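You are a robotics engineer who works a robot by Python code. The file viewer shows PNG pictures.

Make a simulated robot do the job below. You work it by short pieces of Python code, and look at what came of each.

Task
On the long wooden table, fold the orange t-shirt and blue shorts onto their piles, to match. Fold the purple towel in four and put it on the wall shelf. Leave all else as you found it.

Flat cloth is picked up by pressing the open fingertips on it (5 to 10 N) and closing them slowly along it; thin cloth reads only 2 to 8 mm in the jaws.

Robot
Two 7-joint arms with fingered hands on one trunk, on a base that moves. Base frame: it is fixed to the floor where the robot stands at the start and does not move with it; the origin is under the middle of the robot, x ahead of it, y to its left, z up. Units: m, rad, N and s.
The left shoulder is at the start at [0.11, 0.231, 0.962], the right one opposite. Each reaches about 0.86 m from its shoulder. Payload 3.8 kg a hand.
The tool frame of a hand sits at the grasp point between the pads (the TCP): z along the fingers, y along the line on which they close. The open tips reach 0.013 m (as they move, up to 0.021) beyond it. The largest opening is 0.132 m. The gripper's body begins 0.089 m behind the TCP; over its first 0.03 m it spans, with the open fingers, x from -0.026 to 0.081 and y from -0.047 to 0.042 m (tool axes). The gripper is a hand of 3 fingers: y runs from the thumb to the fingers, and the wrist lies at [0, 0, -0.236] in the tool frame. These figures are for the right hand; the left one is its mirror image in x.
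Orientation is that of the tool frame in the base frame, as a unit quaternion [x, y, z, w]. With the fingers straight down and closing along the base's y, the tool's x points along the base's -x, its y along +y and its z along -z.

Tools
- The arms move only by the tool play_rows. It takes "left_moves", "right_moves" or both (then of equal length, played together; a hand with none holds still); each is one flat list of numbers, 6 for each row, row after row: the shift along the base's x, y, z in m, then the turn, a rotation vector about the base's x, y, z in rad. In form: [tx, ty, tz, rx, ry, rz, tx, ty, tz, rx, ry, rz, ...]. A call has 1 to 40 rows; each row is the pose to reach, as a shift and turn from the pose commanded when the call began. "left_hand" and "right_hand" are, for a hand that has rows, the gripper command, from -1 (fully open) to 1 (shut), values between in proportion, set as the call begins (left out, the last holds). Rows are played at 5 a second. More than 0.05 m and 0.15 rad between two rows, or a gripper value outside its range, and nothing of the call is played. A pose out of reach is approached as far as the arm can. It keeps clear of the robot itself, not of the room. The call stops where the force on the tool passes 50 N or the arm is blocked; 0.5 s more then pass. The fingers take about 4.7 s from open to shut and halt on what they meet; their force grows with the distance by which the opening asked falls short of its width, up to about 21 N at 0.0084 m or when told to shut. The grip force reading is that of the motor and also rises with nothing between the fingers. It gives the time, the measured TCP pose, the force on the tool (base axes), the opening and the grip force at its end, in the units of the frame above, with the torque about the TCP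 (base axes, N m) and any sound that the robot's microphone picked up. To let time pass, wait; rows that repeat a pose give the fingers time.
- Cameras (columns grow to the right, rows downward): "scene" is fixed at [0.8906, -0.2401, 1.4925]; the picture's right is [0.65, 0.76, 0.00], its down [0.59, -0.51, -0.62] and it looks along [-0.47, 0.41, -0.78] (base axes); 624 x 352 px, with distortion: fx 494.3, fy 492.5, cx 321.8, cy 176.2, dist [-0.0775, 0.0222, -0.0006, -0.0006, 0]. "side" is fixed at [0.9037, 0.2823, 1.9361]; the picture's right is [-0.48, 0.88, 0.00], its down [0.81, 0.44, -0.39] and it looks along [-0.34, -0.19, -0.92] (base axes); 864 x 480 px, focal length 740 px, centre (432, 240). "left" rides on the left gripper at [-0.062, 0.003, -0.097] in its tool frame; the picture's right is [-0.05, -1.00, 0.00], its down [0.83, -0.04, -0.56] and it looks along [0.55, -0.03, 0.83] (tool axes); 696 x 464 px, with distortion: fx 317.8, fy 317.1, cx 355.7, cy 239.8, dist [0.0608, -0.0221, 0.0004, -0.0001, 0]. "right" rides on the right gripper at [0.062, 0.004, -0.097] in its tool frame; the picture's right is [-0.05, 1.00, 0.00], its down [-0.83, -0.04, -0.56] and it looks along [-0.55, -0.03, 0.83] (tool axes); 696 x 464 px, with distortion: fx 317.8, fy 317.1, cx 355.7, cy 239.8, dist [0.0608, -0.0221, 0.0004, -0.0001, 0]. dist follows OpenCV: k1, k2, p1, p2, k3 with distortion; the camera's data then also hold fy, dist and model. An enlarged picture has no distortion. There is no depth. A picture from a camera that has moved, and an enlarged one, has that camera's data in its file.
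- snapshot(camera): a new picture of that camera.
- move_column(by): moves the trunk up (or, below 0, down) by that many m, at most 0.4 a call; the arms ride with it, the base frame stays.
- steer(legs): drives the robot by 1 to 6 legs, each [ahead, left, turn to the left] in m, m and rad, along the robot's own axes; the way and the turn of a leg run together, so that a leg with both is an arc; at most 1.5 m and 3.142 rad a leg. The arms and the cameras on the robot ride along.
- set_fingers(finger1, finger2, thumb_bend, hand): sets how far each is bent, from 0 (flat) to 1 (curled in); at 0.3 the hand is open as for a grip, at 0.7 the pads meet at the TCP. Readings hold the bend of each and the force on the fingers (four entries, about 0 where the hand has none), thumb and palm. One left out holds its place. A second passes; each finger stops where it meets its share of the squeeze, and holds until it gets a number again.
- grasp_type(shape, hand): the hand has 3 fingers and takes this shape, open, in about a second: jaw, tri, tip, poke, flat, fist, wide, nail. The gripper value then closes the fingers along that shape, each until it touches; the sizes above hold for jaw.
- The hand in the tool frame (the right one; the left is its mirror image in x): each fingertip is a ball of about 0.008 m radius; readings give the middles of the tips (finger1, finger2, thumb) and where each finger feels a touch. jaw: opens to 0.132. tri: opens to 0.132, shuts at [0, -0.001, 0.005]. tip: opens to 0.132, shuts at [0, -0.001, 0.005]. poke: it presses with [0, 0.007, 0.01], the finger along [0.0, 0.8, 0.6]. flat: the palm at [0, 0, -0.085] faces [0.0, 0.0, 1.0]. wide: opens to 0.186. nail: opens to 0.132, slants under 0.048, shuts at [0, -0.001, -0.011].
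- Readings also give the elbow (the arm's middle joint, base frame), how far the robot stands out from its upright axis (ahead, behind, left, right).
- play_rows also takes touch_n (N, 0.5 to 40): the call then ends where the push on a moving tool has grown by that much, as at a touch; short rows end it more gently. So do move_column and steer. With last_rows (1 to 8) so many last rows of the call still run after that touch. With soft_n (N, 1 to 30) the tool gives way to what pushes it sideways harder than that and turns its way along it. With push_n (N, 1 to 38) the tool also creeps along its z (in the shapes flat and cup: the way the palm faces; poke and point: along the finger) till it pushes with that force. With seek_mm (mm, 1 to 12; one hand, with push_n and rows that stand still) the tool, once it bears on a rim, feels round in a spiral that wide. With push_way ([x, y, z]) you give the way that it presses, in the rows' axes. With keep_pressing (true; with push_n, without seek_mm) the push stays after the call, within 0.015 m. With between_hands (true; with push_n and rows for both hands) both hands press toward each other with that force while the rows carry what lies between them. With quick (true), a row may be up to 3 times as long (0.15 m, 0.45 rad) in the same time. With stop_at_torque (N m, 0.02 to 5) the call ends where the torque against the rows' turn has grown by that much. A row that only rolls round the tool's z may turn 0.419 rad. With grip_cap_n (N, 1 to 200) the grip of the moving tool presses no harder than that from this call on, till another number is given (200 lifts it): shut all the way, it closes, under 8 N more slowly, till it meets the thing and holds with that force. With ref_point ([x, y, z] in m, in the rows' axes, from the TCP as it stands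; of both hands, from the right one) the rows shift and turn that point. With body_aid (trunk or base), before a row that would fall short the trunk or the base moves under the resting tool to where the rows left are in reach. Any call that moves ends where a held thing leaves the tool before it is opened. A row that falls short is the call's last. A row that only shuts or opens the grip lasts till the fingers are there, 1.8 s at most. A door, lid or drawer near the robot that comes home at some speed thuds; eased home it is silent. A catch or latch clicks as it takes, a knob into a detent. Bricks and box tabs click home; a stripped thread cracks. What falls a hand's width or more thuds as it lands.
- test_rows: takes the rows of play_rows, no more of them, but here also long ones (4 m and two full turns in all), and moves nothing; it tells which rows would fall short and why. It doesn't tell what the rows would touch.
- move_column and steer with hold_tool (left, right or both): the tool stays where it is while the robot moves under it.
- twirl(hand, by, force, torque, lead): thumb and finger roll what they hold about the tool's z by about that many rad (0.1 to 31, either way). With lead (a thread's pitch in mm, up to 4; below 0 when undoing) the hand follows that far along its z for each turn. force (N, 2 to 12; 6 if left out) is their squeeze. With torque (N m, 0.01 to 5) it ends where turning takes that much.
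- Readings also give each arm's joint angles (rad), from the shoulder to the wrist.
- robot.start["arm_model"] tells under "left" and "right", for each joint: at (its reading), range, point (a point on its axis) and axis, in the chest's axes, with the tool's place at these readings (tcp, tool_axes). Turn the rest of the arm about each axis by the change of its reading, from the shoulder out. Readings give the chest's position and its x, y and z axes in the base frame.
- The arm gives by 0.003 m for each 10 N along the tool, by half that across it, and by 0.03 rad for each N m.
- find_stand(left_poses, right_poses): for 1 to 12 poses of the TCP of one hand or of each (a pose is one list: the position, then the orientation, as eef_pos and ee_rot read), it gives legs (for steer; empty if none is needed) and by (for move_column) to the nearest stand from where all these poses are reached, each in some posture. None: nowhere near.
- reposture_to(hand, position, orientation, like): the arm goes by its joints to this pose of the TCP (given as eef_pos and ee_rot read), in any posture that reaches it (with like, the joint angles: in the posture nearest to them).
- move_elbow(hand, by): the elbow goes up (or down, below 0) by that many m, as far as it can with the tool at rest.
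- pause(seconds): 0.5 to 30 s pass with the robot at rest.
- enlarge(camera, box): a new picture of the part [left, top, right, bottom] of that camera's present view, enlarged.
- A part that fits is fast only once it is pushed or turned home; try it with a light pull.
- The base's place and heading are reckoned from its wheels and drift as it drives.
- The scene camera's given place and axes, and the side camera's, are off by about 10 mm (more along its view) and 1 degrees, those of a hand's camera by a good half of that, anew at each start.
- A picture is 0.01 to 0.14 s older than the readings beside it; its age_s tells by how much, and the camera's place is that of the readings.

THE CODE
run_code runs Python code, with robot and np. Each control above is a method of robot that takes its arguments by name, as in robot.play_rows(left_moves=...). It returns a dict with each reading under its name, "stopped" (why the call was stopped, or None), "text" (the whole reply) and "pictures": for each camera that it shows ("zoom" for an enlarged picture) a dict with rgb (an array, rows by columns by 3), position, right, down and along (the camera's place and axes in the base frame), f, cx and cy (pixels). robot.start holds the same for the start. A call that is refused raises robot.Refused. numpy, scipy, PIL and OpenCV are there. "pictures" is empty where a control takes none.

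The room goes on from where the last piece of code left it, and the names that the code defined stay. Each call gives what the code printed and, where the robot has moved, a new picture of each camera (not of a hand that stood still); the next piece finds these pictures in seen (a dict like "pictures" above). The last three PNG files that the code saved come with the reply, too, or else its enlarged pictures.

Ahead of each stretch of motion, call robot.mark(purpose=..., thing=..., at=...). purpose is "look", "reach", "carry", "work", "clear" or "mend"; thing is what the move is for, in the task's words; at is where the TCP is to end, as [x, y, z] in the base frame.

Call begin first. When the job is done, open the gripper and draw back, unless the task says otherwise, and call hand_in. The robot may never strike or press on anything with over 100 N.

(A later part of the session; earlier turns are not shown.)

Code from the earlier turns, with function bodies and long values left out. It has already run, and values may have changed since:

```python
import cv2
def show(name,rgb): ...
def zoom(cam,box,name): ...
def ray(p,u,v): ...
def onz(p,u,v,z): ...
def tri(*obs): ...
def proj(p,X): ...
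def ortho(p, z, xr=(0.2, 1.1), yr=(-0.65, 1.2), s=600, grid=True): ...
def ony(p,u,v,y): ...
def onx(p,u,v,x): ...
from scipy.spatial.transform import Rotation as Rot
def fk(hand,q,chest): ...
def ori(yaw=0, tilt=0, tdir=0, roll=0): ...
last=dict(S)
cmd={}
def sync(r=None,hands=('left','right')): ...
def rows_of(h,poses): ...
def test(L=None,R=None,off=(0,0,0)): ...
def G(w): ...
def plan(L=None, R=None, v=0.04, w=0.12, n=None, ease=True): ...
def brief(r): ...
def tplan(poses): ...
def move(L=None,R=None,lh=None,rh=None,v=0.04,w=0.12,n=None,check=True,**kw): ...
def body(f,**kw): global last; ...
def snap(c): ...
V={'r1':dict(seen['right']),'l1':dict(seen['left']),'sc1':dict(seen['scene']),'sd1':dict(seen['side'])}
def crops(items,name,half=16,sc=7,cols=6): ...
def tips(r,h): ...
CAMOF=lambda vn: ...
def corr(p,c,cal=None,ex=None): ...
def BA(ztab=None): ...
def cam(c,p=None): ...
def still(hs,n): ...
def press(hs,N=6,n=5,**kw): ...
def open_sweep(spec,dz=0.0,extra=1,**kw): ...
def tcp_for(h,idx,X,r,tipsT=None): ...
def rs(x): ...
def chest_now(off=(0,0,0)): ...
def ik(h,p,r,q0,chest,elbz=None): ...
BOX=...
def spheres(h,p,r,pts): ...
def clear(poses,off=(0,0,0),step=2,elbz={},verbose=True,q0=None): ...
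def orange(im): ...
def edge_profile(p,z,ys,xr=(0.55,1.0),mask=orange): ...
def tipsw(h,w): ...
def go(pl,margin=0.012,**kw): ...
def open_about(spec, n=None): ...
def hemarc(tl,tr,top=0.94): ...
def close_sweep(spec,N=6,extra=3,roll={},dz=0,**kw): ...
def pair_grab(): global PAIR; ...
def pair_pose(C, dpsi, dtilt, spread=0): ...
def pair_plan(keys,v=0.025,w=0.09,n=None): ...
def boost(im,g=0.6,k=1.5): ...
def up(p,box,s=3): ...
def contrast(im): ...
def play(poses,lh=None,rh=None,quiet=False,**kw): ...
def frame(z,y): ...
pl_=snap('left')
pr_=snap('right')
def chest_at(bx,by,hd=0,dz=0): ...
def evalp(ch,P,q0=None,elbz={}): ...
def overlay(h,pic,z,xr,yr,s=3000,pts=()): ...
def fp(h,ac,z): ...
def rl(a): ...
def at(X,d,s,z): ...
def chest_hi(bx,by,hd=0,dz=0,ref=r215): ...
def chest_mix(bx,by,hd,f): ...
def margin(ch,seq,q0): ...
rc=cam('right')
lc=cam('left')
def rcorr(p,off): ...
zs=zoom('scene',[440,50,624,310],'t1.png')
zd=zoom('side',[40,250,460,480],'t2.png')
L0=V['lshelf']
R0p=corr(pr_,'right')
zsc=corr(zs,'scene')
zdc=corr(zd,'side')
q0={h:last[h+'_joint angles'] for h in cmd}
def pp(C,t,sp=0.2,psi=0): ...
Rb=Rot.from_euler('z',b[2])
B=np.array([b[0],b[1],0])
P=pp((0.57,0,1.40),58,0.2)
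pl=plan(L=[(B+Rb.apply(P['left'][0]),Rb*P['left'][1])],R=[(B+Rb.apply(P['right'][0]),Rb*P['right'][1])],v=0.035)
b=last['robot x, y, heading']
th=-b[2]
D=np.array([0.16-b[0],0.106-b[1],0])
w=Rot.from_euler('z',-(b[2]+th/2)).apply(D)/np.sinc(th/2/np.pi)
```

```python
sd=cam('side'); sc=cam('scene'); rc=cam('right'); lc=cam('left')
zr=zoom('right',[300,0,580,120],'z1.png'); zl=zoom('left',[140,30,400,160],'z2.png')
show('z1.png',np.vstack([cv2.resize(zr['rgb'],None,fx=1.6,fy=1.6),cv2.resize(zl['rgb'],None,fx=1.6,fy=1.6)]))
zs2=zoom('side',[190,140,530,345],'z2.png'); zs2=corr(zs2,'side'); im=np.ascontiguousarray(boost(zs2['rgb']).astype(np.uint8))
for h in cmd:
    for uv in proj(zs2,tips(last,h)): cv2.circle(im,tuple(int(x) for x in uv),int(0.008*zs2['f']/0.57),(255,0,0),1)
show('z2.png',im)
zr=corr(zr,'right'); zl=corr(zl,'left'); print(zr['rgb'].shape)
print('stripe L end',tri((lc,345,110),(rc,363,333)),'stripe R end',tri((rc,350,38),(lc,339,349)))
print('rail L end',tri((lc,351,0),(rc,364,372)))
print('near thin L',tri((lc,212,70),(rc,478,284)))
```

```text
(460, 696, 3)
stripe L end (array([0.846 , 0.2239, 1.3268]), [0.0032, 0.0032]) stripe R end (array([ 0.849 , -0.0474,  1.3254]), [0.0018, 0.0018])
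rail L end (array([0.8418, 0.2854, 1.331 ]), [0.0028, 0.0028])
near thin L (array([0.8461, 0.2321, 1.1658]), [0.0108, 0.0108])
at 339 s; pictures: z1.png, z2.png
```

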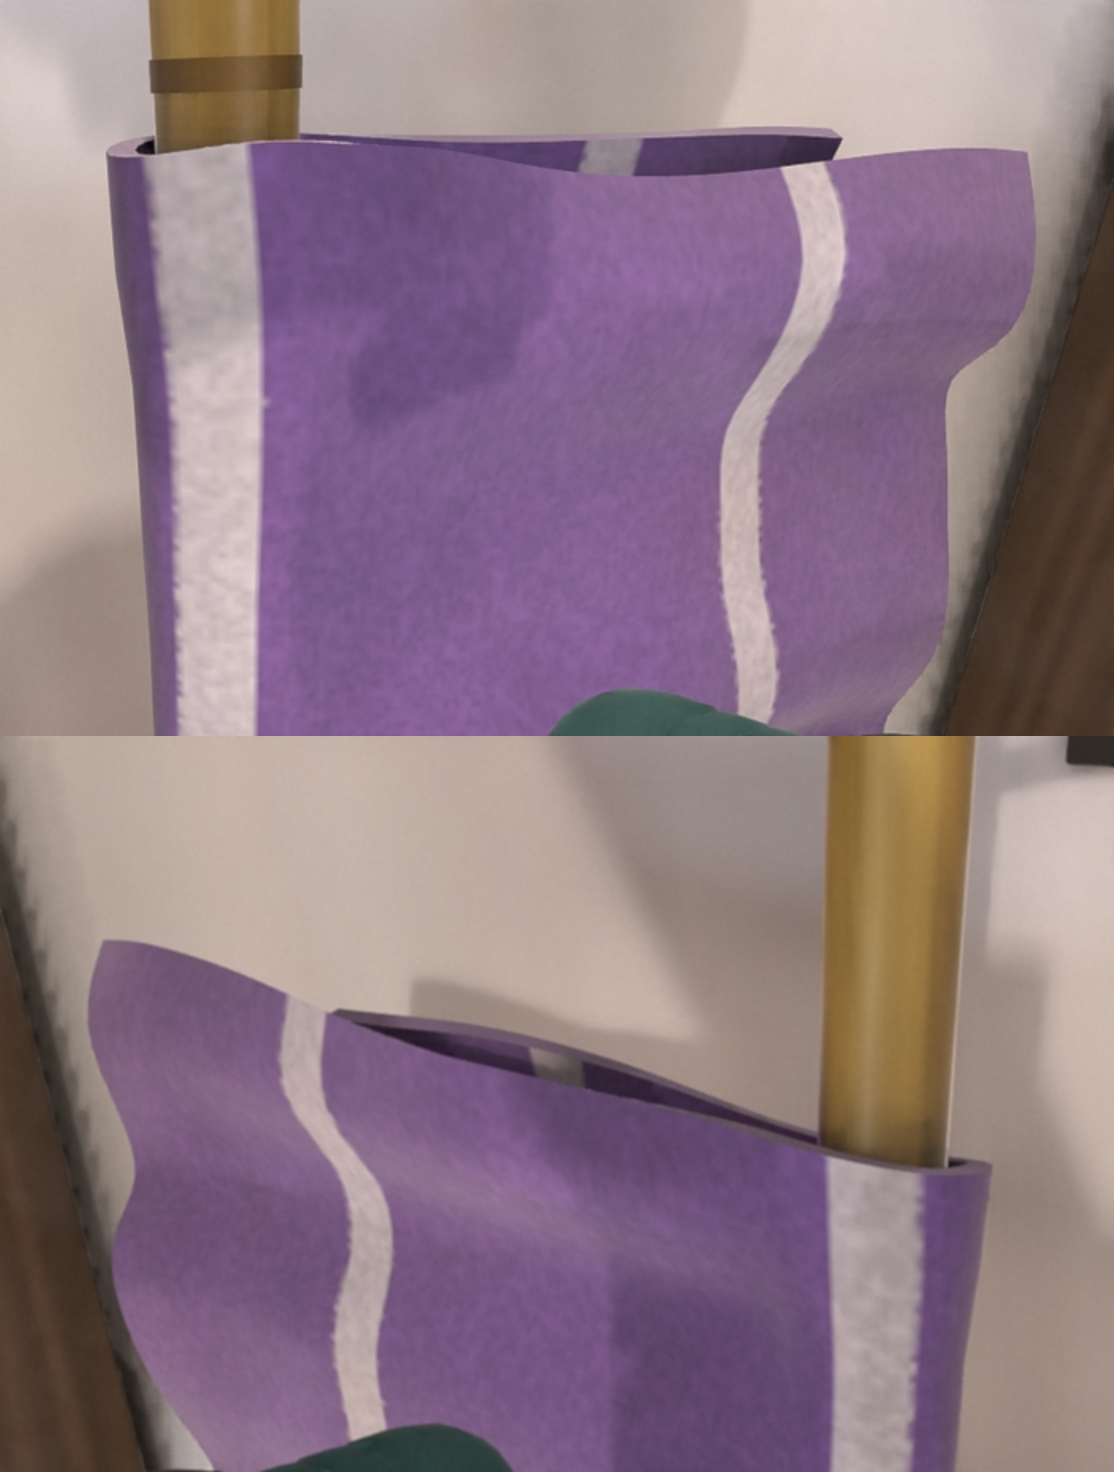

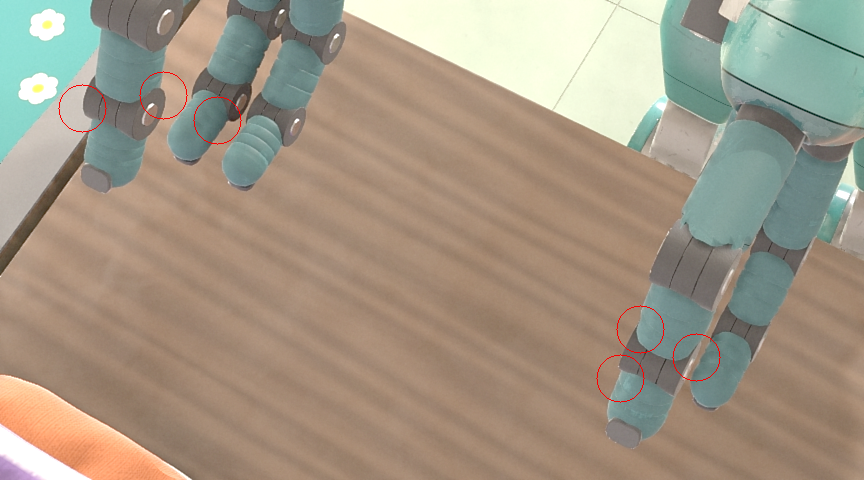

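```python
DR=np.array([0.009,0.018,0])
def fx(p): return rcorr(p,-DR)
for nm,a,b in [('near R corner',(1028,152),(415,304)),('far R corner',(838,140),(457.5,311))]:
    print(nm,tri((zr,a[0]/1.6,a[1]/1.6),(fx(zsc),*b)))
for x in (0.852,0.857,0.862):
    a=onx(zr,150/1.6,110/1.6,x); b=onx(zr,299/1.6,110/1.6,x); c=onx(zl,825/1.6,(1000-736)/1.6,x); d=onx(zl,956/1.6,(1000-736)/1.6,x)
    print(x,'right: z',round((a[2]+b[2])/2,4),'dia',round(abs(a[2]-b[2])*0.85,4),' left: z',round((c[2]+d[2])/2,4),'dia',round(abs(c[2]-d[2])*0.85,4))
print('edges', onx(zr,200/1.6,150/1.6,0.843).round(3), onx(zl,875/1.6,(1168-736)/1.6,0.843).round(3))
# rail diameter from the side camera
a=onz(zdc,180/1.5,125/1.5,1.326); b=onz(zdc,135/1.5,193/1.5,1.326); print('dia side',abs(a[0]-b[0]),a,b)
```

```text
near R corner (array([ 0.8416, -0.032 ,  1.1259]), [0.0043, 0.0043])
far R corner (array([ 0.8648, -0.0368,  1.1587]), [0.0033, 0.0033])
0.852 right: z 1.3209 dia 0.023  left: z 1.321 dia 0.0213
0.857 right: z 1.3179 dia 0.0236  left: z 1.3178 dia 0.0218
0.862 right: z 1.3148 dia 0.0242  left: z 1.3146 dia 0.0223
edges [ 0.843 -0.048  1.331] [0.843 0.223 1.325]
dia side 0.02232752431312479 [ 0.85194464 -0.08128733  1.326     ] [ 0.87427216 -0.07966318  1.326     ]
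at 339 s; pictures: none, as the robot has not moved
```

```python
BOXT={k:BOX.pop(k) for k in ('towel','rail')}
T=54; rT=ori(90,T); zT=rT.apply([0,0,1]); RC=np.array([0.854,0,1.320])
gL=RC+[0,0.193,0]-0.003*zT; gR=RC+[0,-0.018,0]-0.003*zT
robot.mark(purpose='reach',thing='purple towel',at=list(gR.round(3)))
pl=plan(L=[(gL-0.06*zT,rT),(gL,rT)],R=[(gR-0.06*zT,rT),(gR,rT)],v=0.016)
r=go(pl)
```

```text
{('right', 'railarm1'): (np.float64(0.049), 11, 'hand')}
t 342.1 stopped: None
  left pos [0.8518, 0.1924, 1.322] F [0.2, 0.1, -0.5] w 0.059 ff 0.1 [0.1, 0.1, 0.1, 0.1, 0.0, 0.1] q [2.159, 0.763, -1.087, 1.169, -2.042, 1.442, 0.853] elb [0.4942, 0.3971, 1.3189]
  right pos [0.8513, -0.019, 1.3219] F [-0.2, -0.3, 0.3] w 0.0598 ff 0.1 [0.0, 0.0, 0.0, 0.0, 0.1, 0.1] q [2.157, 0.855, -1.126, 1.232, 1.147, -1.417, -2.285] elb [0.49, -0.223, 1.322]
at 342 s; pictures: scene, right, left, side
```

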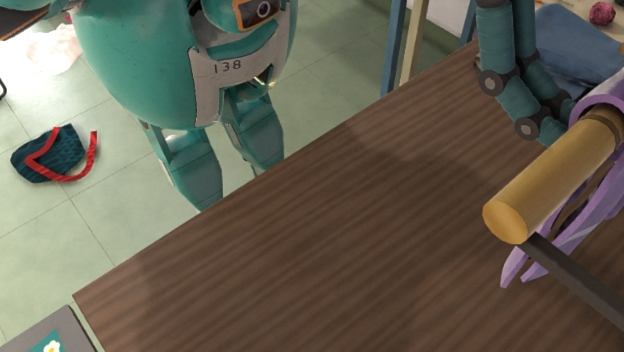

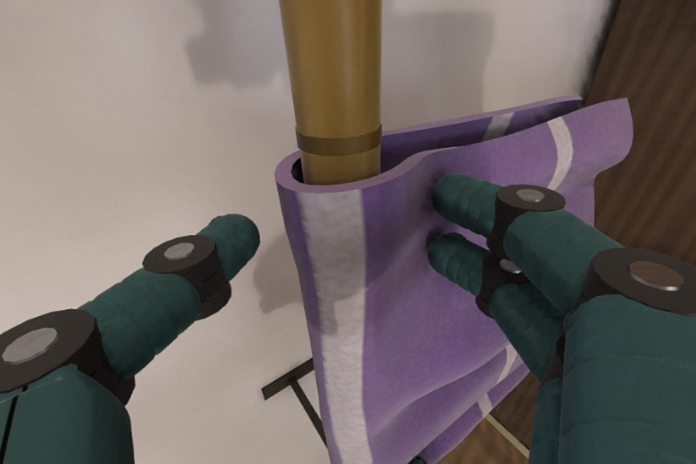

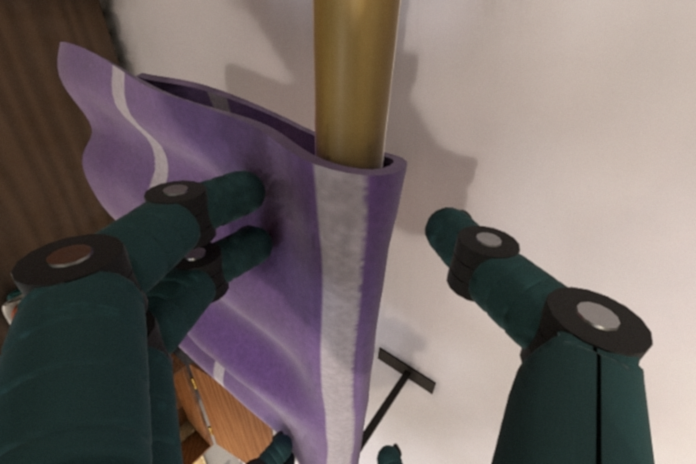

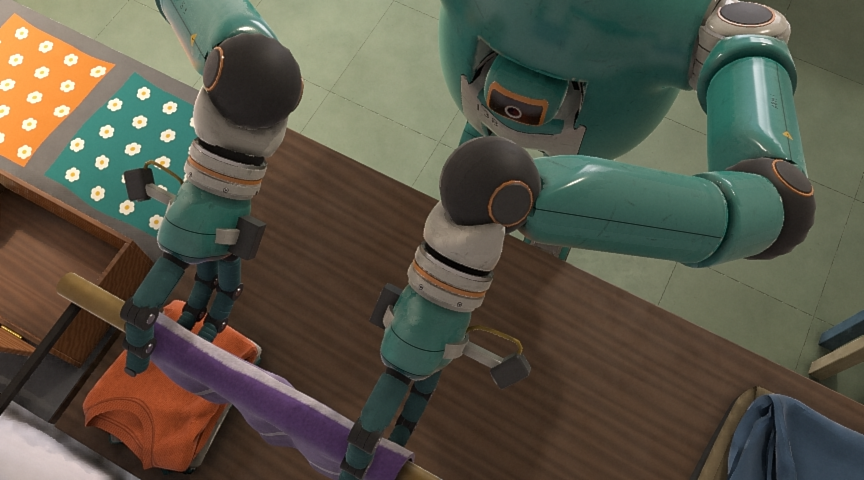

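```python
rc1,lc1=rc,lc; rc=cam('right'); lc=cam('left')
def raxis(p,u1,u2,v,R=0.0112):
    o,d1=ray(p,u1,v); o,d2=ray(p,u2,v); a=d1[[0,2]]/np.linalg.norm(d1[[0,2]]); b=d2[[0,2]]/np.linalg.norm(d2[[0,2]])
    ang=np.arccos(a@b); m=(a+b)/np.linalg.norm(a+b); return o[[0,2]]+m*R/np.sin(ang/2)
def edges(p,v,u0,u1):
    row=p['rgb'][v,u0:u1].astype(float); s=(row[:,0]-row[:,2])/(row.sum(1)+30); i=np.where(s>0.5*(s.max()+np.median(np.r_[s[:8],s[-8:]]))*0.8)[0]; return u0+i[0]-.5,u0+i[-1]+.5
for h,p,vs in (('right',rc,(30,70,110)),('left',lc,(30,70,110))):
    for v in vs:
        e=edges(p,v,260,430); c=raxis(p,*e,v); print(h,v,e,c.round(4),'tool',cmd[h][1].inv().apply([c[0]-cmd[h][0][0],0,c[1]-cmd[h][0][2]]).round(4))
print(tri((rc1,356,19),(rc,338,143)),tri((lc1,345,110),(lc,341,168)),tri((rc1,350,38),(rc,329,191)))
```

```text
right 30 (np.float64(283.5), np.float64(380.5)) [0.8484 1.3238] tool [ 0.      0.0003 -0.0038]
right 70 (np.float64(289.5), np.float64(379.5)) [0.8493 1.3234] tool [ 0.      0.     -0.0028]
right 110 (np.float64(294.5), np.float64(379.5)) [0.8486 1.324 ] tool [ 0.     -0.0001 -0.0037]
left 30 (np.float64(313.5), np.float64(394.5)) [0.8541 1.3187] tool [-0.      0.001   0.0039]
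left 70 (np.float64(313.5), np.float64(390.5)) [0.8529 1.3194] tool [-0.      0.0012  0.0025]
left 110 (np.float64(314.5), np.float64(386.5)) [0.8528 1.3193] tool [-0.      0.0012  0.0024]
(array([ 0.841 , -0.0566,  1.3285]), [0.0007, 0.0007]) (array([0.831 , 0.2271, 1.3327]), [0.0, 0.0]) (array([ 0.8343, -0.0481,  1.3367]), [0.0004, 0.0004])
at 342 s; pictures: none, as the robot has not moved
```

```python
robot.mark(purpose='work',thing='purple towel',at=list((gR-0.042*zT).round(3)))
r=play(still(['left','right'],7),lh=1,rh=1,grip_cap_n=8)
if max(np.linalg.norm(r[h+'_ft_force']) for h in cmd)<12:
    pl={h:[(cmd[h][0]-zT*0.0021*(i+1),cmd[h][1]) for i in range(20)] for h in cmd}
    r=play(pl)
```

```text
t 346.3 stopped: None
  left pos [0.8513, 0.1921, 1.3217] F [-2.2, 1.5, -0.7] w 0.022 ff 7.1 [0.0, 0.0, 0.1, 0.1, 0.0, 0.0] q [2.159, 0.763, -1.087, 1.171, -2.042, 1.443, 0.855] elb [0.4942, 0.3971, 1.3189]
  right pos [0.8512, -0.0187, 1.3216] F [-0.9, -0.2, 0.4] w 0.0205 ff 8.1 [0.0, 0.0, 0.1, 0.0, 0.0, 0.0] q [2.155, 0.855, -1.126, 1.234, 1.145, -1.417, -2.283] elb [0.49, -0.223, 1.322]
t 350.8 stopped: None
  left pos [0.8175, 0.1917, 1.3463] F [0.6, 0.1, -0.8] w 0.0101 ff 8.0 [0.1, 0.0, 0.1, 0.1, 0.0, 0.1] q [2.199, 0.806, -1.063, 1.264, -2.011, 1.527, 0.895] elb [0.4849, 0.407, 1.3338]
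  right pos [0.8182, -0.0189, 1.3465] F [0.2, 0.2, -0.4] w 0.0101 ff 8.1 [0.0, 0.0, 0.0, 0.0, 0.0, 0.1] q [2.211, 0.897, -1.119, 1.311, 1.19, -1.492, -2.25] elb [0.4779, -0.2321, 1.338]
at 351 s; pictures: scene, right, left, side
```

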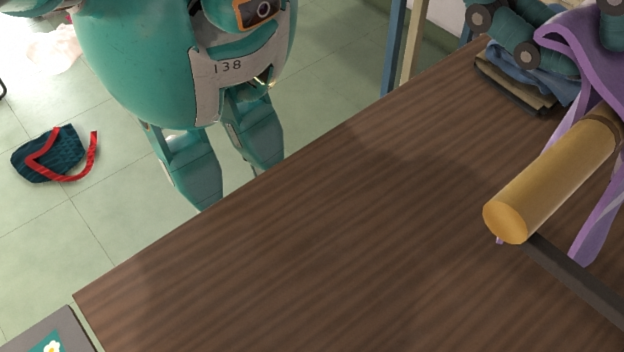

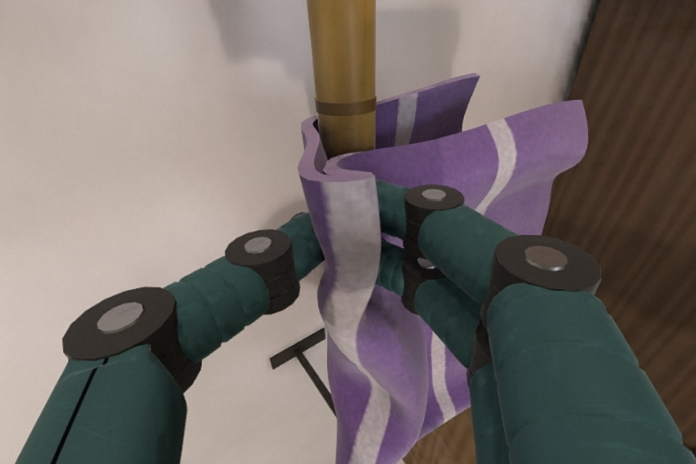

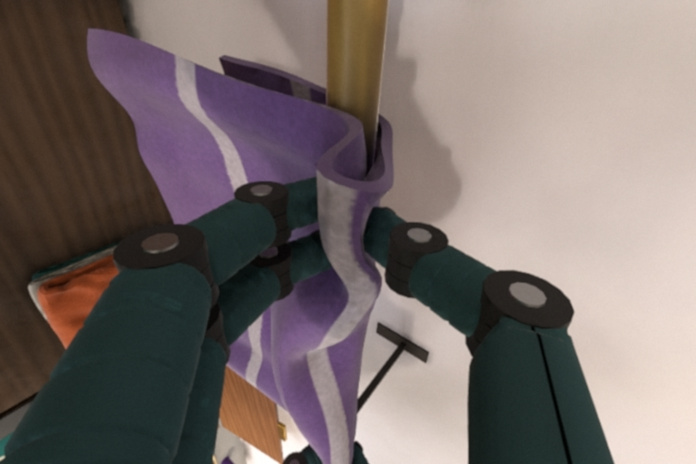

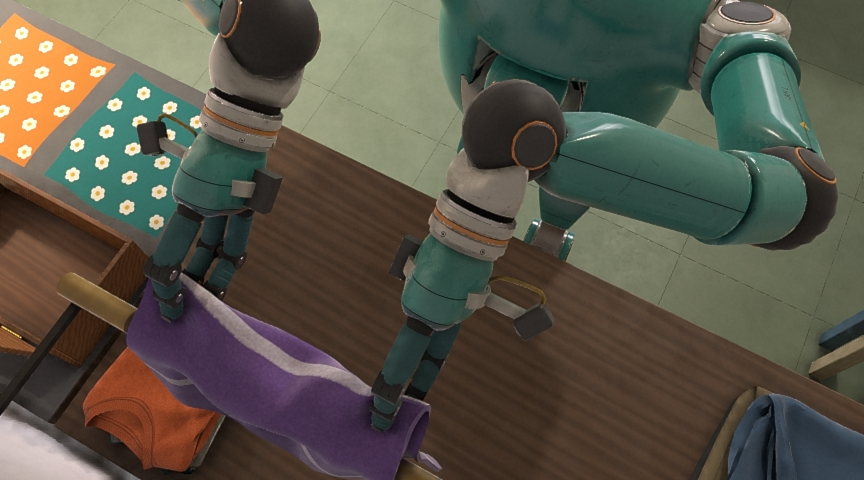

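```python
robot.mark(purpose='carry',thing='purple towel',at=[0.66,-0.022,1.43])
pL=cmd['left'][0]; pR=cmd['right'][0]
def P2(x,z,t,s): return (np.array([x,pL[1]+s,z]),ori(90,t)),(np.array([x,pR[1]-s,z]),ori(90,t))
K=[P2(0.785,1.39,54,0.002),P2(0.735,1.45,55,0.003),P2(0.66,1.44,52,0.003)]
pl=plan(L=[k[0] for k in K],R=[k[1] for k in K],v=0.016)
r=go(pl,grip_cap_n=14,lh=1,rh=1)
q0={h:last[h+'_joint angles'] for h in cmd}
M=np.array([0.62,0.22,0])
for psi in (45,-45):
    Ld=np.array([np.cos(np.radians(psi)),np.sin(np.radians(psi)),0])
    seq=[pp(M+0.11*Ld+[0,0,0.98],40,0.215,psi),pp(M-0.07*Ld+[0,0,0.815],52,0.215,psi),pp(M-0.11*Ld+[0,0,0.83],48,0.215,psi),pp(M+[0,0,0.797],0,0.15,psi-90*np.sign(psi))]
    for f in (0.3,):
      for bx,by,hd in ((0.06,0.22-0.15*np.sign(psi),15*np.sign(psi)),(0.06,0.22-0.22*np.sign(psi),15*np.sign(psi)),(0.06,0.22-0.25*np.sign(psi),25*np.sign(psi)),(0.1,0.22-0.12*np.sign(psi),0)):
        print(psi,f,bx,round(by,2),hd); print('\n'.join('   '+s for s in margin(chest_mix(bx,by,hd,f),seq,q0)))
```

```text
{}
t 355.8 stopped: None
  left pos [0.6604, 0.1954, 1.4397] F [0.1, -0.3, -0.7] w 0.0083 ff 13.5 [0.0, 0.0, 0.0, 0.0, 0.0, 0.0] q [2.512, 0.948, -1.094, 1.468, -1.703, 1.794, 1.037] elb [0.4159, 0.4308, 1.411]
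  right pos [0.6603, -0.022, 1.4399] F [0.1, 0.2, -0.2] w 0.0068 ff 14.1 [0.1, 0.0, 0.0, 0.0, 0.0, 0.1] q [2.492, 1.019, -1.079, 1.504, 1.449, -1.806, -2.129] elb [0.4149, -0.252, 1.4051]
45 0.3 0.06 0.07 15
   l e0.000 m0.15(j6) q4 1.73 ez1.11 | r e0.000 m0.28(j7) q4 1.28 ez1.07
   l e0.000 m0.02(j6) q4 2.17 ez1.07 | r e0.000 m0.24(j4) q4 2.27 ez0.97
   l e0.000 m0.02(j6) q4 2.20 ez1.09 | r e0.000 m0.14(j4) q4 2.37 ez1.00
   l e0.000 m0.39(j6) q4 0.94 ez1.02 | r e0.000 m0.26(j6) q4 1.68 ez0.98
45 0.3 0.06 0.0 15
   l e0.000 m0.23(j6) q4 1.74 ez1.10 | r e0.000 m0.26(j7) q4 1.04 ez1.07
   l e0.000 m0.02(j6) q4 2.32 ez1.06 | r e0.000 m0.35(j4) q4 2.17 ez0.94
   l e0.000 m0.02(j6) q4 2.36 ez1.08 | r e0.000 m0.23(j4) q4 2.28 ez0.96
   l e0.000 m0.38(j6) q4 0.95 ez1.02 | r e0.000 m0.14(j6) q4 1.43 ez0.95
45 0.3 0.06 -0.03 25
   l e0.000 m0.33(j6) q4 1.53 ez1.10 | r e0.000 m0.39(j7) q4 1.22 ez1.07
   l e0.000 m0.02(j6) q4 2.21 ez1.02 | r e0.000 m0.24(j4) q4 2.27 ez0.97
   l e0.000 m0.02(j6) q4 2.26 ez1.05 | r e0.000 m0.13(j4) q4 2.39 ez1.00
   l e0.001 m0.16(j4) q4 0.20 ez1.02 | r e0.000 m0.21(j6) q4 1.55 ez0.97
45 0.3 0.1 0.1 0
   l e0.000 m0.02(j6) q4 2.12 ez1.12 | r e0.000 m0.21(j7) q4 1.18 ez1.07
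   l e0.009 m0.02(j6) q4 2.39 ez1.10 | r e0.000 m0.31(j4) q4 2.20 ez0.92
   l e0.015 m0.02(j7) q4 2.37 ez1.11 | r e0.000 m0.20(j4) q4 2.31 ez0.95
   l e0.000 m0.47(j6) q4 1.58 ez1.04 | r e0.000 m0.18(j6) q4 1.60 ez0.96
-45 0.3 0.06 0.37 -15
   l e0.000 m0.77(j6) q4 1.27 ez1.07 | r e0.000 m0.14(j6) q4 1.73 ez1.10
   l e0.000 m0.25(j4) q4 2.26 ez0.97 | r e0.000 m0.02(j6) q4 2.18 ez1.07
   l e0.000 m0.15(j4) q4 2.37 ez1.00 | r e0.000 m0.02(j6) q4 2.20 ez1.09
   l e0.000 m0.26(j6) q4 1.67 ez0.98 | r e0.037 m0.02(j7) q4 1.33 ez1.03
-45 0.3 0.06 0.44 -15
   l e0.000 m0.72(j1) q4 1.03 ez1.07 | r e0.000 m0.22(j6) q4 1.75 ez1.10
   l e0.000 m0.35(j4) q4 2.16 ez0.94 | r e0.000 m0.02(j6) q4 2.32 ez1.06
   l e0.000 m0.24(j4) q4 2.28 ez0.96 | r e0.000 m0.02(j6) q4 2.36 ez1.08
   l e0.000 m0.14(j6) q4 1.42 ez0.95 | r e0.048 m0.02(j7) q4 1.44 ez1.04
-45 0.3 0.06 0.47 -25
   l e0.000 m0.76(j6) q4 1.21 ez1.07 | r e0.000 m0.33(j6) q4 1.54 ez1.10
   l e0.000 m0.25(j4) q4 2.27 ez0.97 | r e0.000 m0.02(j6) q4 2.21 ez1.02
   l e0.000 m0.13(j4) q4 2.38 ez0.99 | r e0.000 m0.02(j6) q4 2.27 ez1.05
   l e0.000 m0.21(j6) q4 1.54 ez0.97 | r e0.066 m0.02(j7) q4 1.36 ez1.06
-45 0.3 0.1 0.34 0
   l e0.000 m0.72(j1) q4 1.17 ez1.07 | r e0.000 m0.02(j6) q4 2.13 ez1.12
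   l e0.000 m0.32(j4) q4 2.20 ez0.92 | r e0.000 m0.02(j6) q4 2.42 ez1.10
   l e0.000 m0.21(j4) q4 2.30 ez0.95 | r e0.000 m0.04(j6) q4 2.41 ez1.11
   l e0.000 m0.18(j6) q4 1.59 ez0.96 | r e0.000 m0.03(j7) q4 1.59 ez1.04
at 356 s; pictures: scene, right, left, side
```

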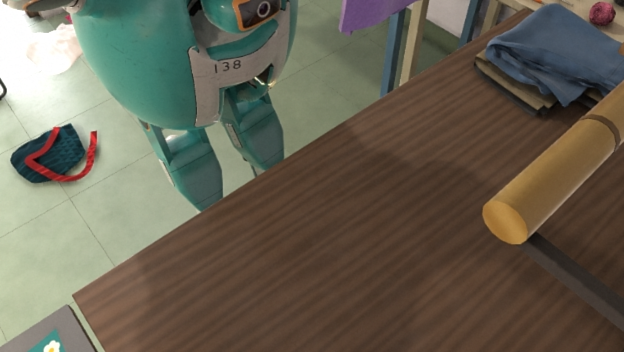

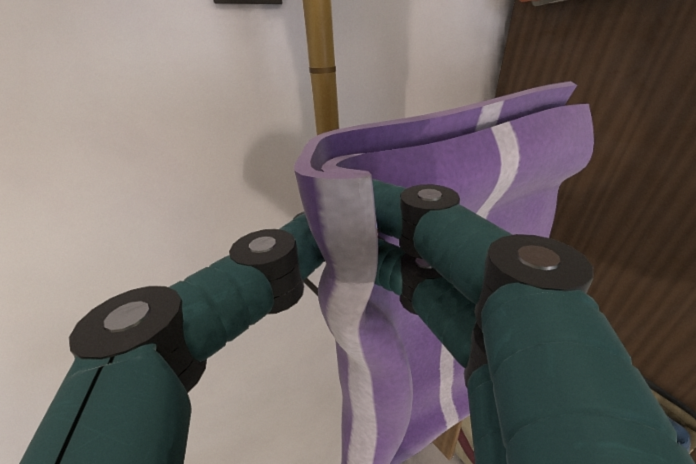

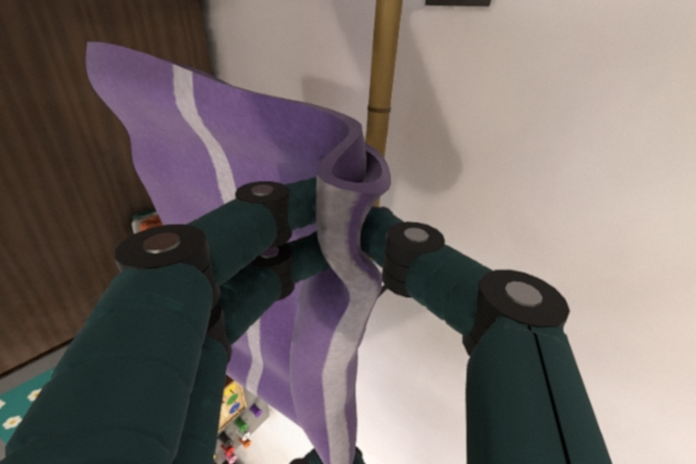

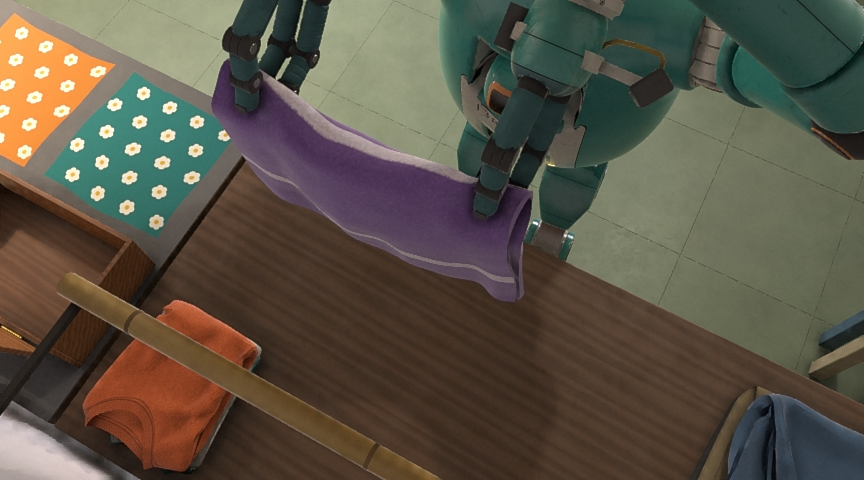

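```python
BOX['rail']=([0.838,-0.135,1.305],[0.872,0.30,1.335])
M=np.array([0.62,0.26,0])
for psi in (35,45):
    Ld=np.array([np.cos(np.radians(psi)),np.sin(np.radians(psi)),0])
    seq=[pp(M+0.11*Ld+[0,0,0.98],42,0.215,psi),pp(M-0.07*Ld+[0,0,0.812],50,0.215,psi),pp(M-0.11*Ld+[0,0,0.83],45,0.215,psi)]
    for bx,by,hd in ((0.02,0.04,22),(0.02,0.06,30),(0.0,0.10,20)):
        print(psi,bx,round(by,2),hd); print('\n'.join('   '+s for s in margin(chest_mix(bx,by,hd,0.3),seq,q0)))
    seq=[pp(M+[0,0,0.797],0,0.15,psi-90),pp(M+[0,0,0.95],10,0.15,psi-90)]
    for bx,by,hd in ((0.15,0.30,0),(0.15,0.40,0),(0.15,0.42,-15)):
        print('  pick',psi-90,bx,round(by,2),hd); print('\n'.join('     '+s for s in margin(chest_mix(bx,by,hd,0.3),seq,q0)))
```

```text
35 0.02 0.04 22
   l e0.000 m0.48(j6) q4 1.38 ez1.09 | r e0.000 m0.49(j7) q4 1.21 ez1.07
   l e0.000 m0.16(j6) q4 2.17 ez1.00 | r e0.000 m0.28(j4) q4 2.24 ez0.98
   l e0.000 m0.08(j6) q4 2.24 ez1.01 | r e0.000 m0.17(j4) q4 2.34 ez1.00
35 0.02 0.06 30
   l e0.000 m0.54(j6) q4 1.17 ez1.10 | r e0.000 m0.57(j7) q4 1.46 ez1.07
   l e0.000 m0.22(j6) q4 2.01 ez1.00 | r e0.000 m0.12(j4) q4 2.39 ez1.03
   l e0.000 m0.13(j6) q4 2.09 ez1.01 | r e0.000 m0.02(j4) q4 2.49 ez1.05
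35 0.0 0.1 20
   l e0.000 m0.44(j6) q4 1.32 ez1.10 | r e0.000 m0.39(j7) q4 1.23 ez1.07
   l e0.000 m0.12(j6) q4 2.05 ez1.00 | r e0.000 m0.28(j4) q4 2.23 ez0.99
   l e0.000 m0.04(j6) q4 2.11 ez1.01 | r e0.000 m0.18(j4) q4 2.34 ez1.02
  pick -55 0.15 0.3 0
     l e0.000 m0.37(j6) q4 1.52 ez1.01 | r e0.000 m0.35(j4) q4 2.17 ez1.04
     l e0.000 m0.28(j6) q4 1.54 ez1.08 | r e0.000 m0.16(j6) q4 2.03 ez1.13
  pick -55 0.15 0.4 0
     l e0.000 m0.36(j6) q4 1.20 ez1.01 | r e0.000 m0.23(j4) q4 2.28 ez1.06
     l e0.000 m0.28(j6) q4 1.27 ez1.09 | r e0.000 m0.17(j6) q4 2.17 ez1.13
  pick -55 0.15 0.42 -15
     l e0.000 m0.37(j6) q4 1.51 ez1.01 | r e0.000 m0.44(j6) q4 2.04 ez1.03
     l e0.000 m0.27(j6) q4 1.55 ez1.09 | r e0.000 m0.16(j6) q4 1.95 ez1.12
45 0.02 0.04 22
   l e0.000 m0.34(j6) q4 1.43 ez1.10 | r e0.000 m0.23(j7) q4 1.07 ez1.07
   l e0.000 m0.02(j6) q4 2.06 ez1.00 | r e0.000 m0.38(j4) q4 2.13 ez0.97
   l e0.000 m0.02(j6) q4 2.11 ez1.03 | r e0.000 m0.28(j4) q4 2.23 ez1.00
45 0.02 0.06 30
   l e0.000 m0.40(j6) q4 1.23 ez1.10 | r e0.000 m0.33(j7) q4 1.35 ez1.07
   l e0.000 m0.09(j6) q4 1.90 ez1.01 | r e0.000 m0.23(j4) q4 2.28 ez1.03
   l e0.000 m0.02(j6) q4 1.95 ez1.02 | r e0.000 m0.14(j4) q4 2.37 ez1.06
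45 0.0 0.1 20
   l e0.000 m0.30(j6) q4 1.36 ez1.10 | r e0.000 m0.12(j7) q4 1.09 ez1.06
   l e0.000 m0.02(j6) q4 1.91 ez1.01 | r e0.000 m0.41(j4) q4 2.10 ez0.99
   l e0.000 m0.02(j6) q4 1.95 ez1.04 | r e0.000 m0.32(j4) q4 2.20 ez1.02
  pick -45 0.15 0.3 0
     l e0.000 m0.37(j6) q4 1.58 ez1.01 | r e0.000 m0.36(j4) q4 2.15 ez1.04
     l e0.000 m0.28(j6) q4 1.61 ez1.09 | r e0.000 m0.17(j6) q4 2.04 ez1.13
  pick -45 0.15 0.4 0
     l e0.000 m0.36(j6) q4 1.28 ez1.01 | r e0.000 m0.26(j4) q4 2.26 ez1.06
     l e0.000 m0.28(j6) q4 1.36 ez1.09 | r e0.000 m0.19(j6) q4 2.17 ez1.12
  pick -45 0.15 0.42 -15
     l e0.000 m0.37(j6) q4 1.58 ez1.01 | r e0.000 m0.44(j6) q4 2.01 ez1.03
     l e0.000 m0.26(j6) q4 1.62 ez1.09 | r e0.000 m0.18(j6) q4 1.95 ez1.12
at 356 s; pictures: none, as the robot has not moved
```

```python
def drive(x,y,hd,**kw):
    b=last['robot x, y, heading']; th=np.radians(hd)-b[2]; D=np.array([x-b[0],y-b[1],0])
    w=Rot.from_euler('z',-(b[2]+th/2)).apply(D)/np.sinc(th/2/np.pi)
    return body(robot.steer,legs=[[float(w[0]),float(w[1]),float(th)]],**kw)
PSI=32; Ld=np.array([np.cos(np.radians(PSI)),np.sin(np.radians(PSI)),0]); M=np.array([0.62,0.26,0])
robot.mark(purpose='carry',thing='purple towel',at=[0.78,0.23,0.975])
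r=drive(0.01,0.03,24)
r=body(robot.move_column,by=-0.16)
pair_grab(); C=PAIR['C']; psi0=np.degrees(np.arctan2(-PAIR['a'][0],PAIR['a'][1])); DPSI=PSI-psi0; print(C,psi0)
pl=pair_plan([(C,0,0),(M+0.04*Ld+[0,0,1.09],DPSI*0.8,-7),(M+0.12*Ld+[0,0,0.975],DPSI,-10)],v=0.028)
r=go(pl)
print(last['left_fingertips'],last['right_fingertips'])
```

```text
t 358.6 stopped: None
  left pos [0.4344, 0.312, 1.4396] F [0.2, -0.1, -0.7] w 0.0079 ff 14.2 [0.0, 0.0, 0.0, 0.0, 0.0, 0.0] q [2.512, 0.948, -1.094, 1.466, -1.703, 1.794, 1.037] elb [0.1181, 0.435, 1.4109]
  right pos [0.5179, 0.1119, 1.4397] F [0.1, 0.2, -0.5] w 0.005 ff 13.9 [0.0, 0.0, 0.0, 0.0, 0.0, 0.0] q [2.492, 1.021, -1.079, 1.51, 1.445, -1.803, -2.126] elb [0.3799, -0.1961, 1.405]
  base [0.0136, 0.0329, 0.404] chest [0.0164, 0.0335, 1.1596] [[0.8923, 0.3793, -0.2448], [-0.3912, 0.9203, 0.0], [0.2253, 0.0958, 0.9696]] travel [-0.454, 0.027] out [0.52, 0.28, 0.4, 0.42]
t 361.2 stopped: None
  left pos [0.4336, 0.3114, 1.2809] F [-0.1, 0.2, -0.8] w 0.0068 ff 14.1 [0.1, 0.0, 0.1, 0.1, 0.0, 0.0] q [2.833, 0.958, -0.958, 1.559, -1.752, 2.005, 1.1] elb [0.1771, 0.4542, 1.233]
  right pos [0.5162, 0.1116, 1.281] F [0.2, 0.0, -0.2] w 0.005 ff 14.2 [0.0, 0.0, 0.1, 0.0, 0.0, 0.0] q [2.831, 1.037, -0.96, 1.595, 1.415, -2.011, -2.061] elb [0.4329, -0.1669, 1.2291]
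  base [0.0135, 0.0328, 0.404] chest [0.0624, 0.0529, 0.9965] [[0.7732, 0.3287, -0.5423], [-0.3913, 0.9203, 0.0], [0.4991, 0.2122, 0.8402]] travel [-0.294, 0.187] out [0.52, 0.29, 0.4, 0.42]
[0.4749  0.2115  1.28095] 22.460857642525365
{}
t 366.4 stopped: None
  left pos [0.6643, 0.4157, 0.9736] F [0.4, 0.0, -0.7] w 0.0061 ff 14.2 [0.0, 0.0, 0.0, 0.1, 0.0, 0.0] q [2.265, 0.794, -1.204, 1.248, -2.091, 1.482, 1.096] elb [0.2741, 0.466, 1.0751]
  right pos [0.7801, 0.2314, 0.9739] F [-0.1, 0.0, -0.6] w 0.005 ff 13.8 [0.0, 0.0, 0.0, 0.1, 0.1, 0.1] q [2.208, 0.864, -1.138, 1.14, 1.196, -1.26, -2.501] elb [0.513, -0.1061, 1.0631]
[[-0.0113, 0.0091, 0.0048], [0.0113, 0.0087, 0.0047], [0.0004, -0.0103, 0.0025]] [[0.0118, 0.008, 0.0048], [-0.0123, 0.0083, 0.0051], [-0.0005, -0.0101, 0.0027]]
at 367 s; pictures: scene, right, left, side
```

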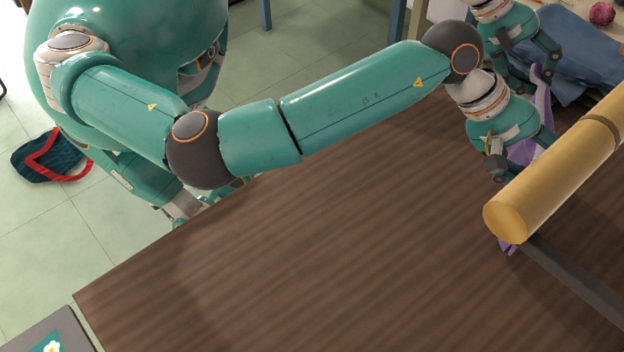

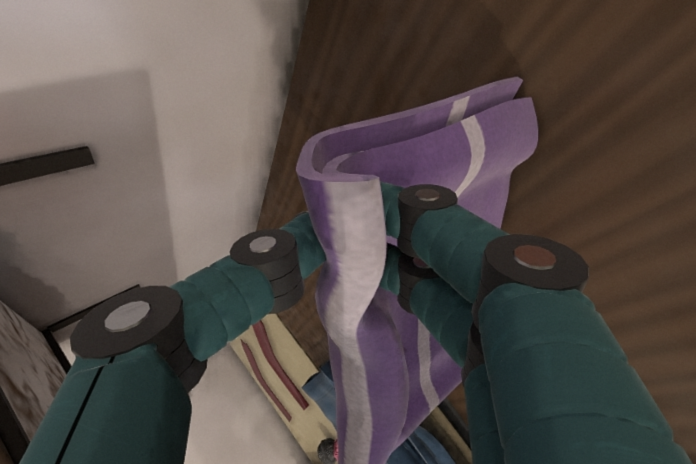

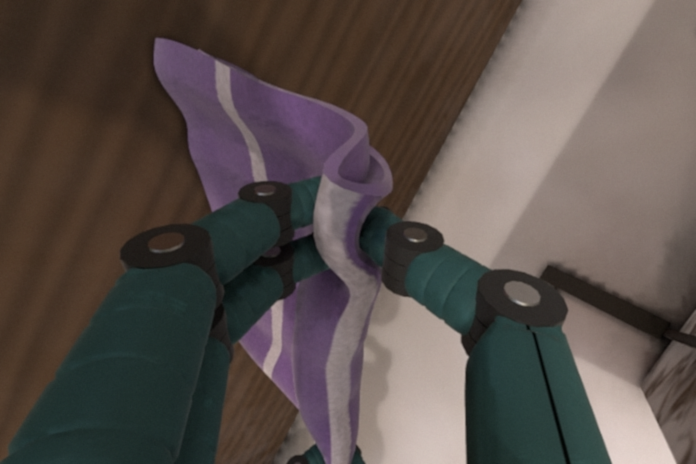

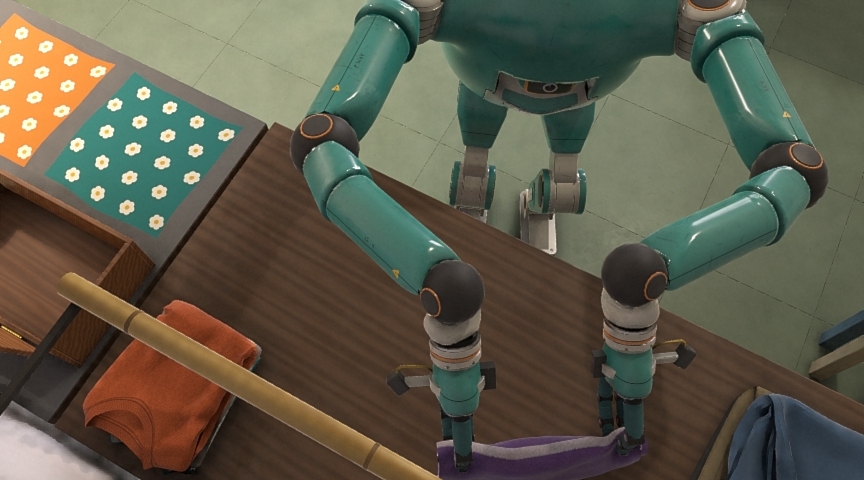

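```python
robot.mark(purpose='carry',thing='purple towel',at=[0.61,0.125,0.813])
K=[(0.12,0.975,-10),(0.095,0.946,-10),(0.005,0.862,-6),(-0.048,0.822,-3),(-0.082,0.813,-2)]
pl=pair_plan([(M+s*Ld+[0,0,z],DPSI,t) for s,z,t in K],v=0.014)
r=go(pl)
```

```text
{}
t 372.1 stopped: None
  left pos [0.4929, 0.3082, 0.8115] F [0.4, 0.6, -0.6] w 0.0061 ff 13.9 [0.0, 0.0, 0.0, 0.0, 0.0, 0.0] q [2.063, 0.852, -1.452, 2.192, -2.419, 1.763, 1.939] elb [0.2611, 0.497, 1.01]
  right pos [0.6089, 0.1244, 0.8118] F [0.0, 0.1, -0.1] w 0.005 ff 14.0 [0.0, 0.0, 0.1, 0.0, 0.0, 0.1] q [1.751, 1.288, -1.196, 2.283, 0.63, -1.278, -1.717] elb [0.4971, -0.267, 0.988]
at 372 s; pictures: scene, right, left, side
```

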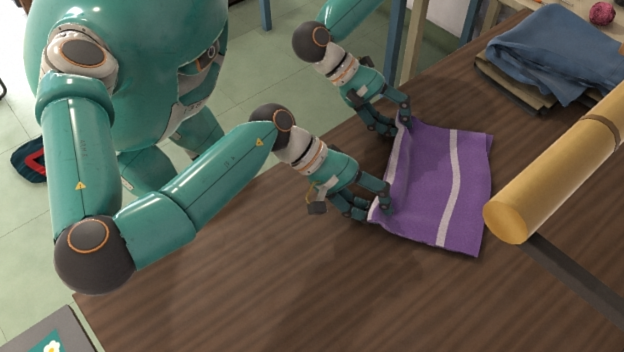

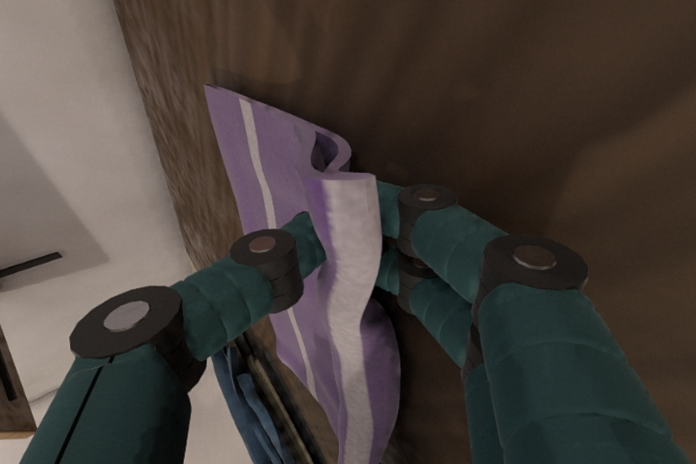

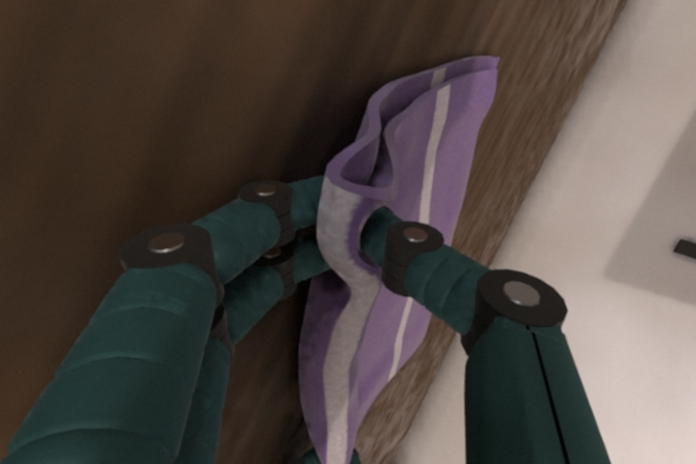

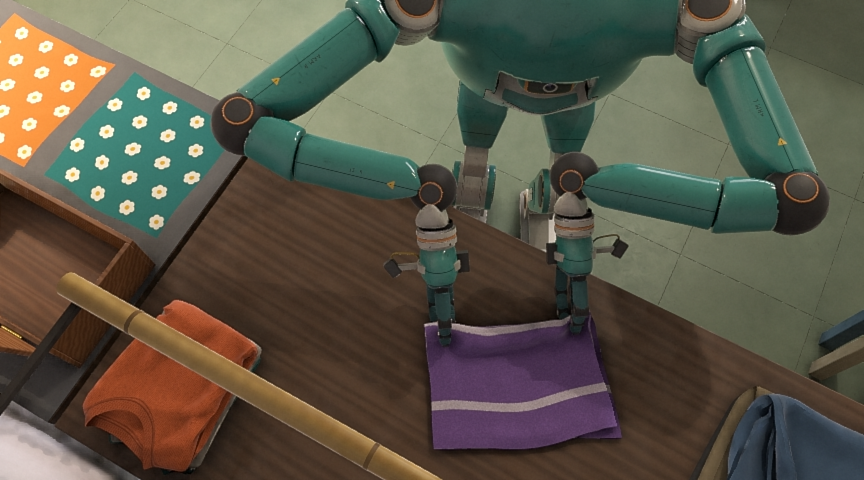

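```python
robot.mark(purpose='clear',thing='purple towel',at=[0.585,0.11,0.90])
pl=open_about({h:dict(idx=[0,1],r1=cmd[h][1],w=0.04,d=-0.014*Ld+[0,0,-0.002]) for h in cmd})
print([pl[h][-1][0].round(3) for h in pl])
old=dict(cmd)
for h in cmd: cmd[h]=pl[h][-1]
W={h:[(cmd[h][0]-0.024*Ld+[0,0,0.003],ori(90+PSI,46,PSI)),(cmd[h][0]-0.026*Ld+[0,0,0.07],ori(90+PSI-8,32,PSI-8))] for h in cmd}
pl2=plan(L=W['left'],R=W['right'],v=0.014); cmd.update(old)
r=go({h:pl[h]+pl2[h] for h in pl},lh=G(0.04),rh=G(0.04))
```

```text
[array([0.491, 0.307, 0.824]), array([0.605, 0.123, 0.824])]
{}
t 376.2 stopped: None
  left pos [0.4682, 0.2935, 0.8933] F [0.5, 0.0, -0.6] w 0.0403 ff 0.0 [0.0, 0.1, 0.0, 0.1, 0.0, 0.0] q [2.231, 0.99, -1.243, 2.121, -1.854, 1.653, 1.632] elb [0.2331, 0.5139, 1.0759]
  right pos [0.584, 0.1096, 0.8934] F [0.1, 0.4, -0.7] w 0.0403 ff 0.0 [0.0, 0.0, 0.0, 0.0, 0.1, 0.0] q [2.026, 1.244, -1.07, 2.131, 1.265, -1.576, -1.819] elb [0.5049, -0.235, 1.0472]
at 376 s; pictures: scene, right, left, side
```

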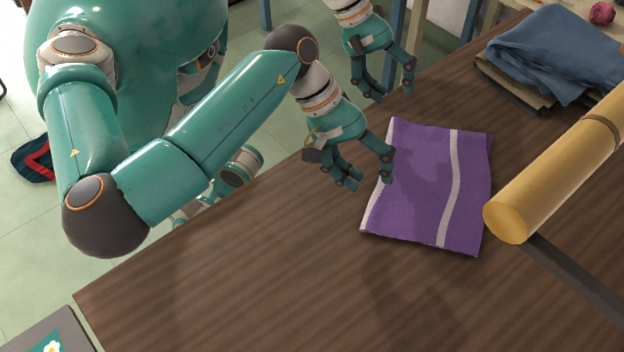

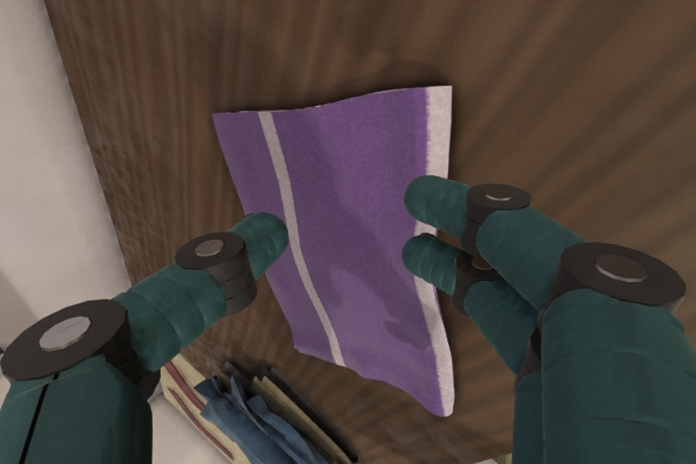

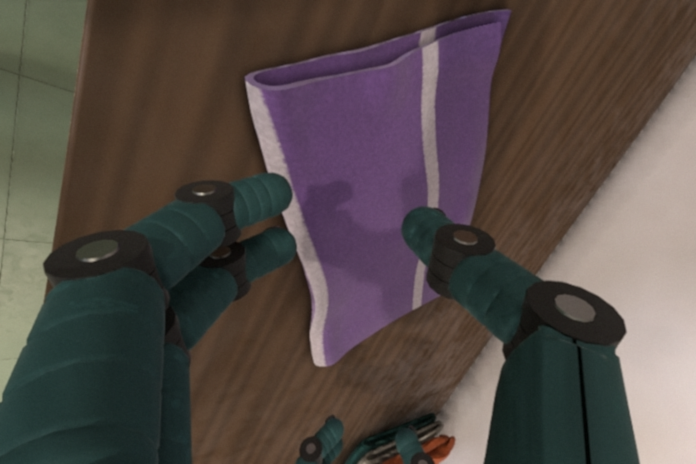

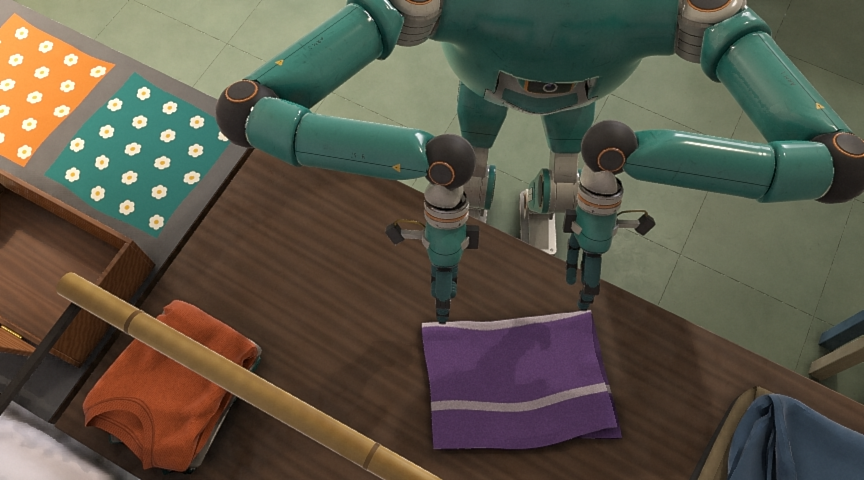

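```python
sd=cam('side'); sc=cam('scene'); rc=cam('right'); lc=cam('left')
zt=corr(zoom('side',[380,270,660,480],'z1.png'),'side'); zt2=corr(zoom('scene',[330,100,540,280],'z2.png'),'scene')
XR=(0.42,0.84);YR=(0.06,0.48)
show('o1.png',np.hstack([boost(ortho(p,0.79,XR,YR,1200)) for p in (zt,zt2,lc,rc)]))
show('z2.png',boost(zt2['rgb']))
im=np.ascontiguousarray(boost(zt['rgb']).astype(np.uint8))
for h in cmd:
    for uv in proj(zt,tips(last,h)): cv2.circle(im,tuple(int(x) for x in uv),int(0.008*zt['f']/1.1),(255,0,0),1)
show('z1.png',im)
```

```text
at 376 s; pictures: z2.png, z1.png
```

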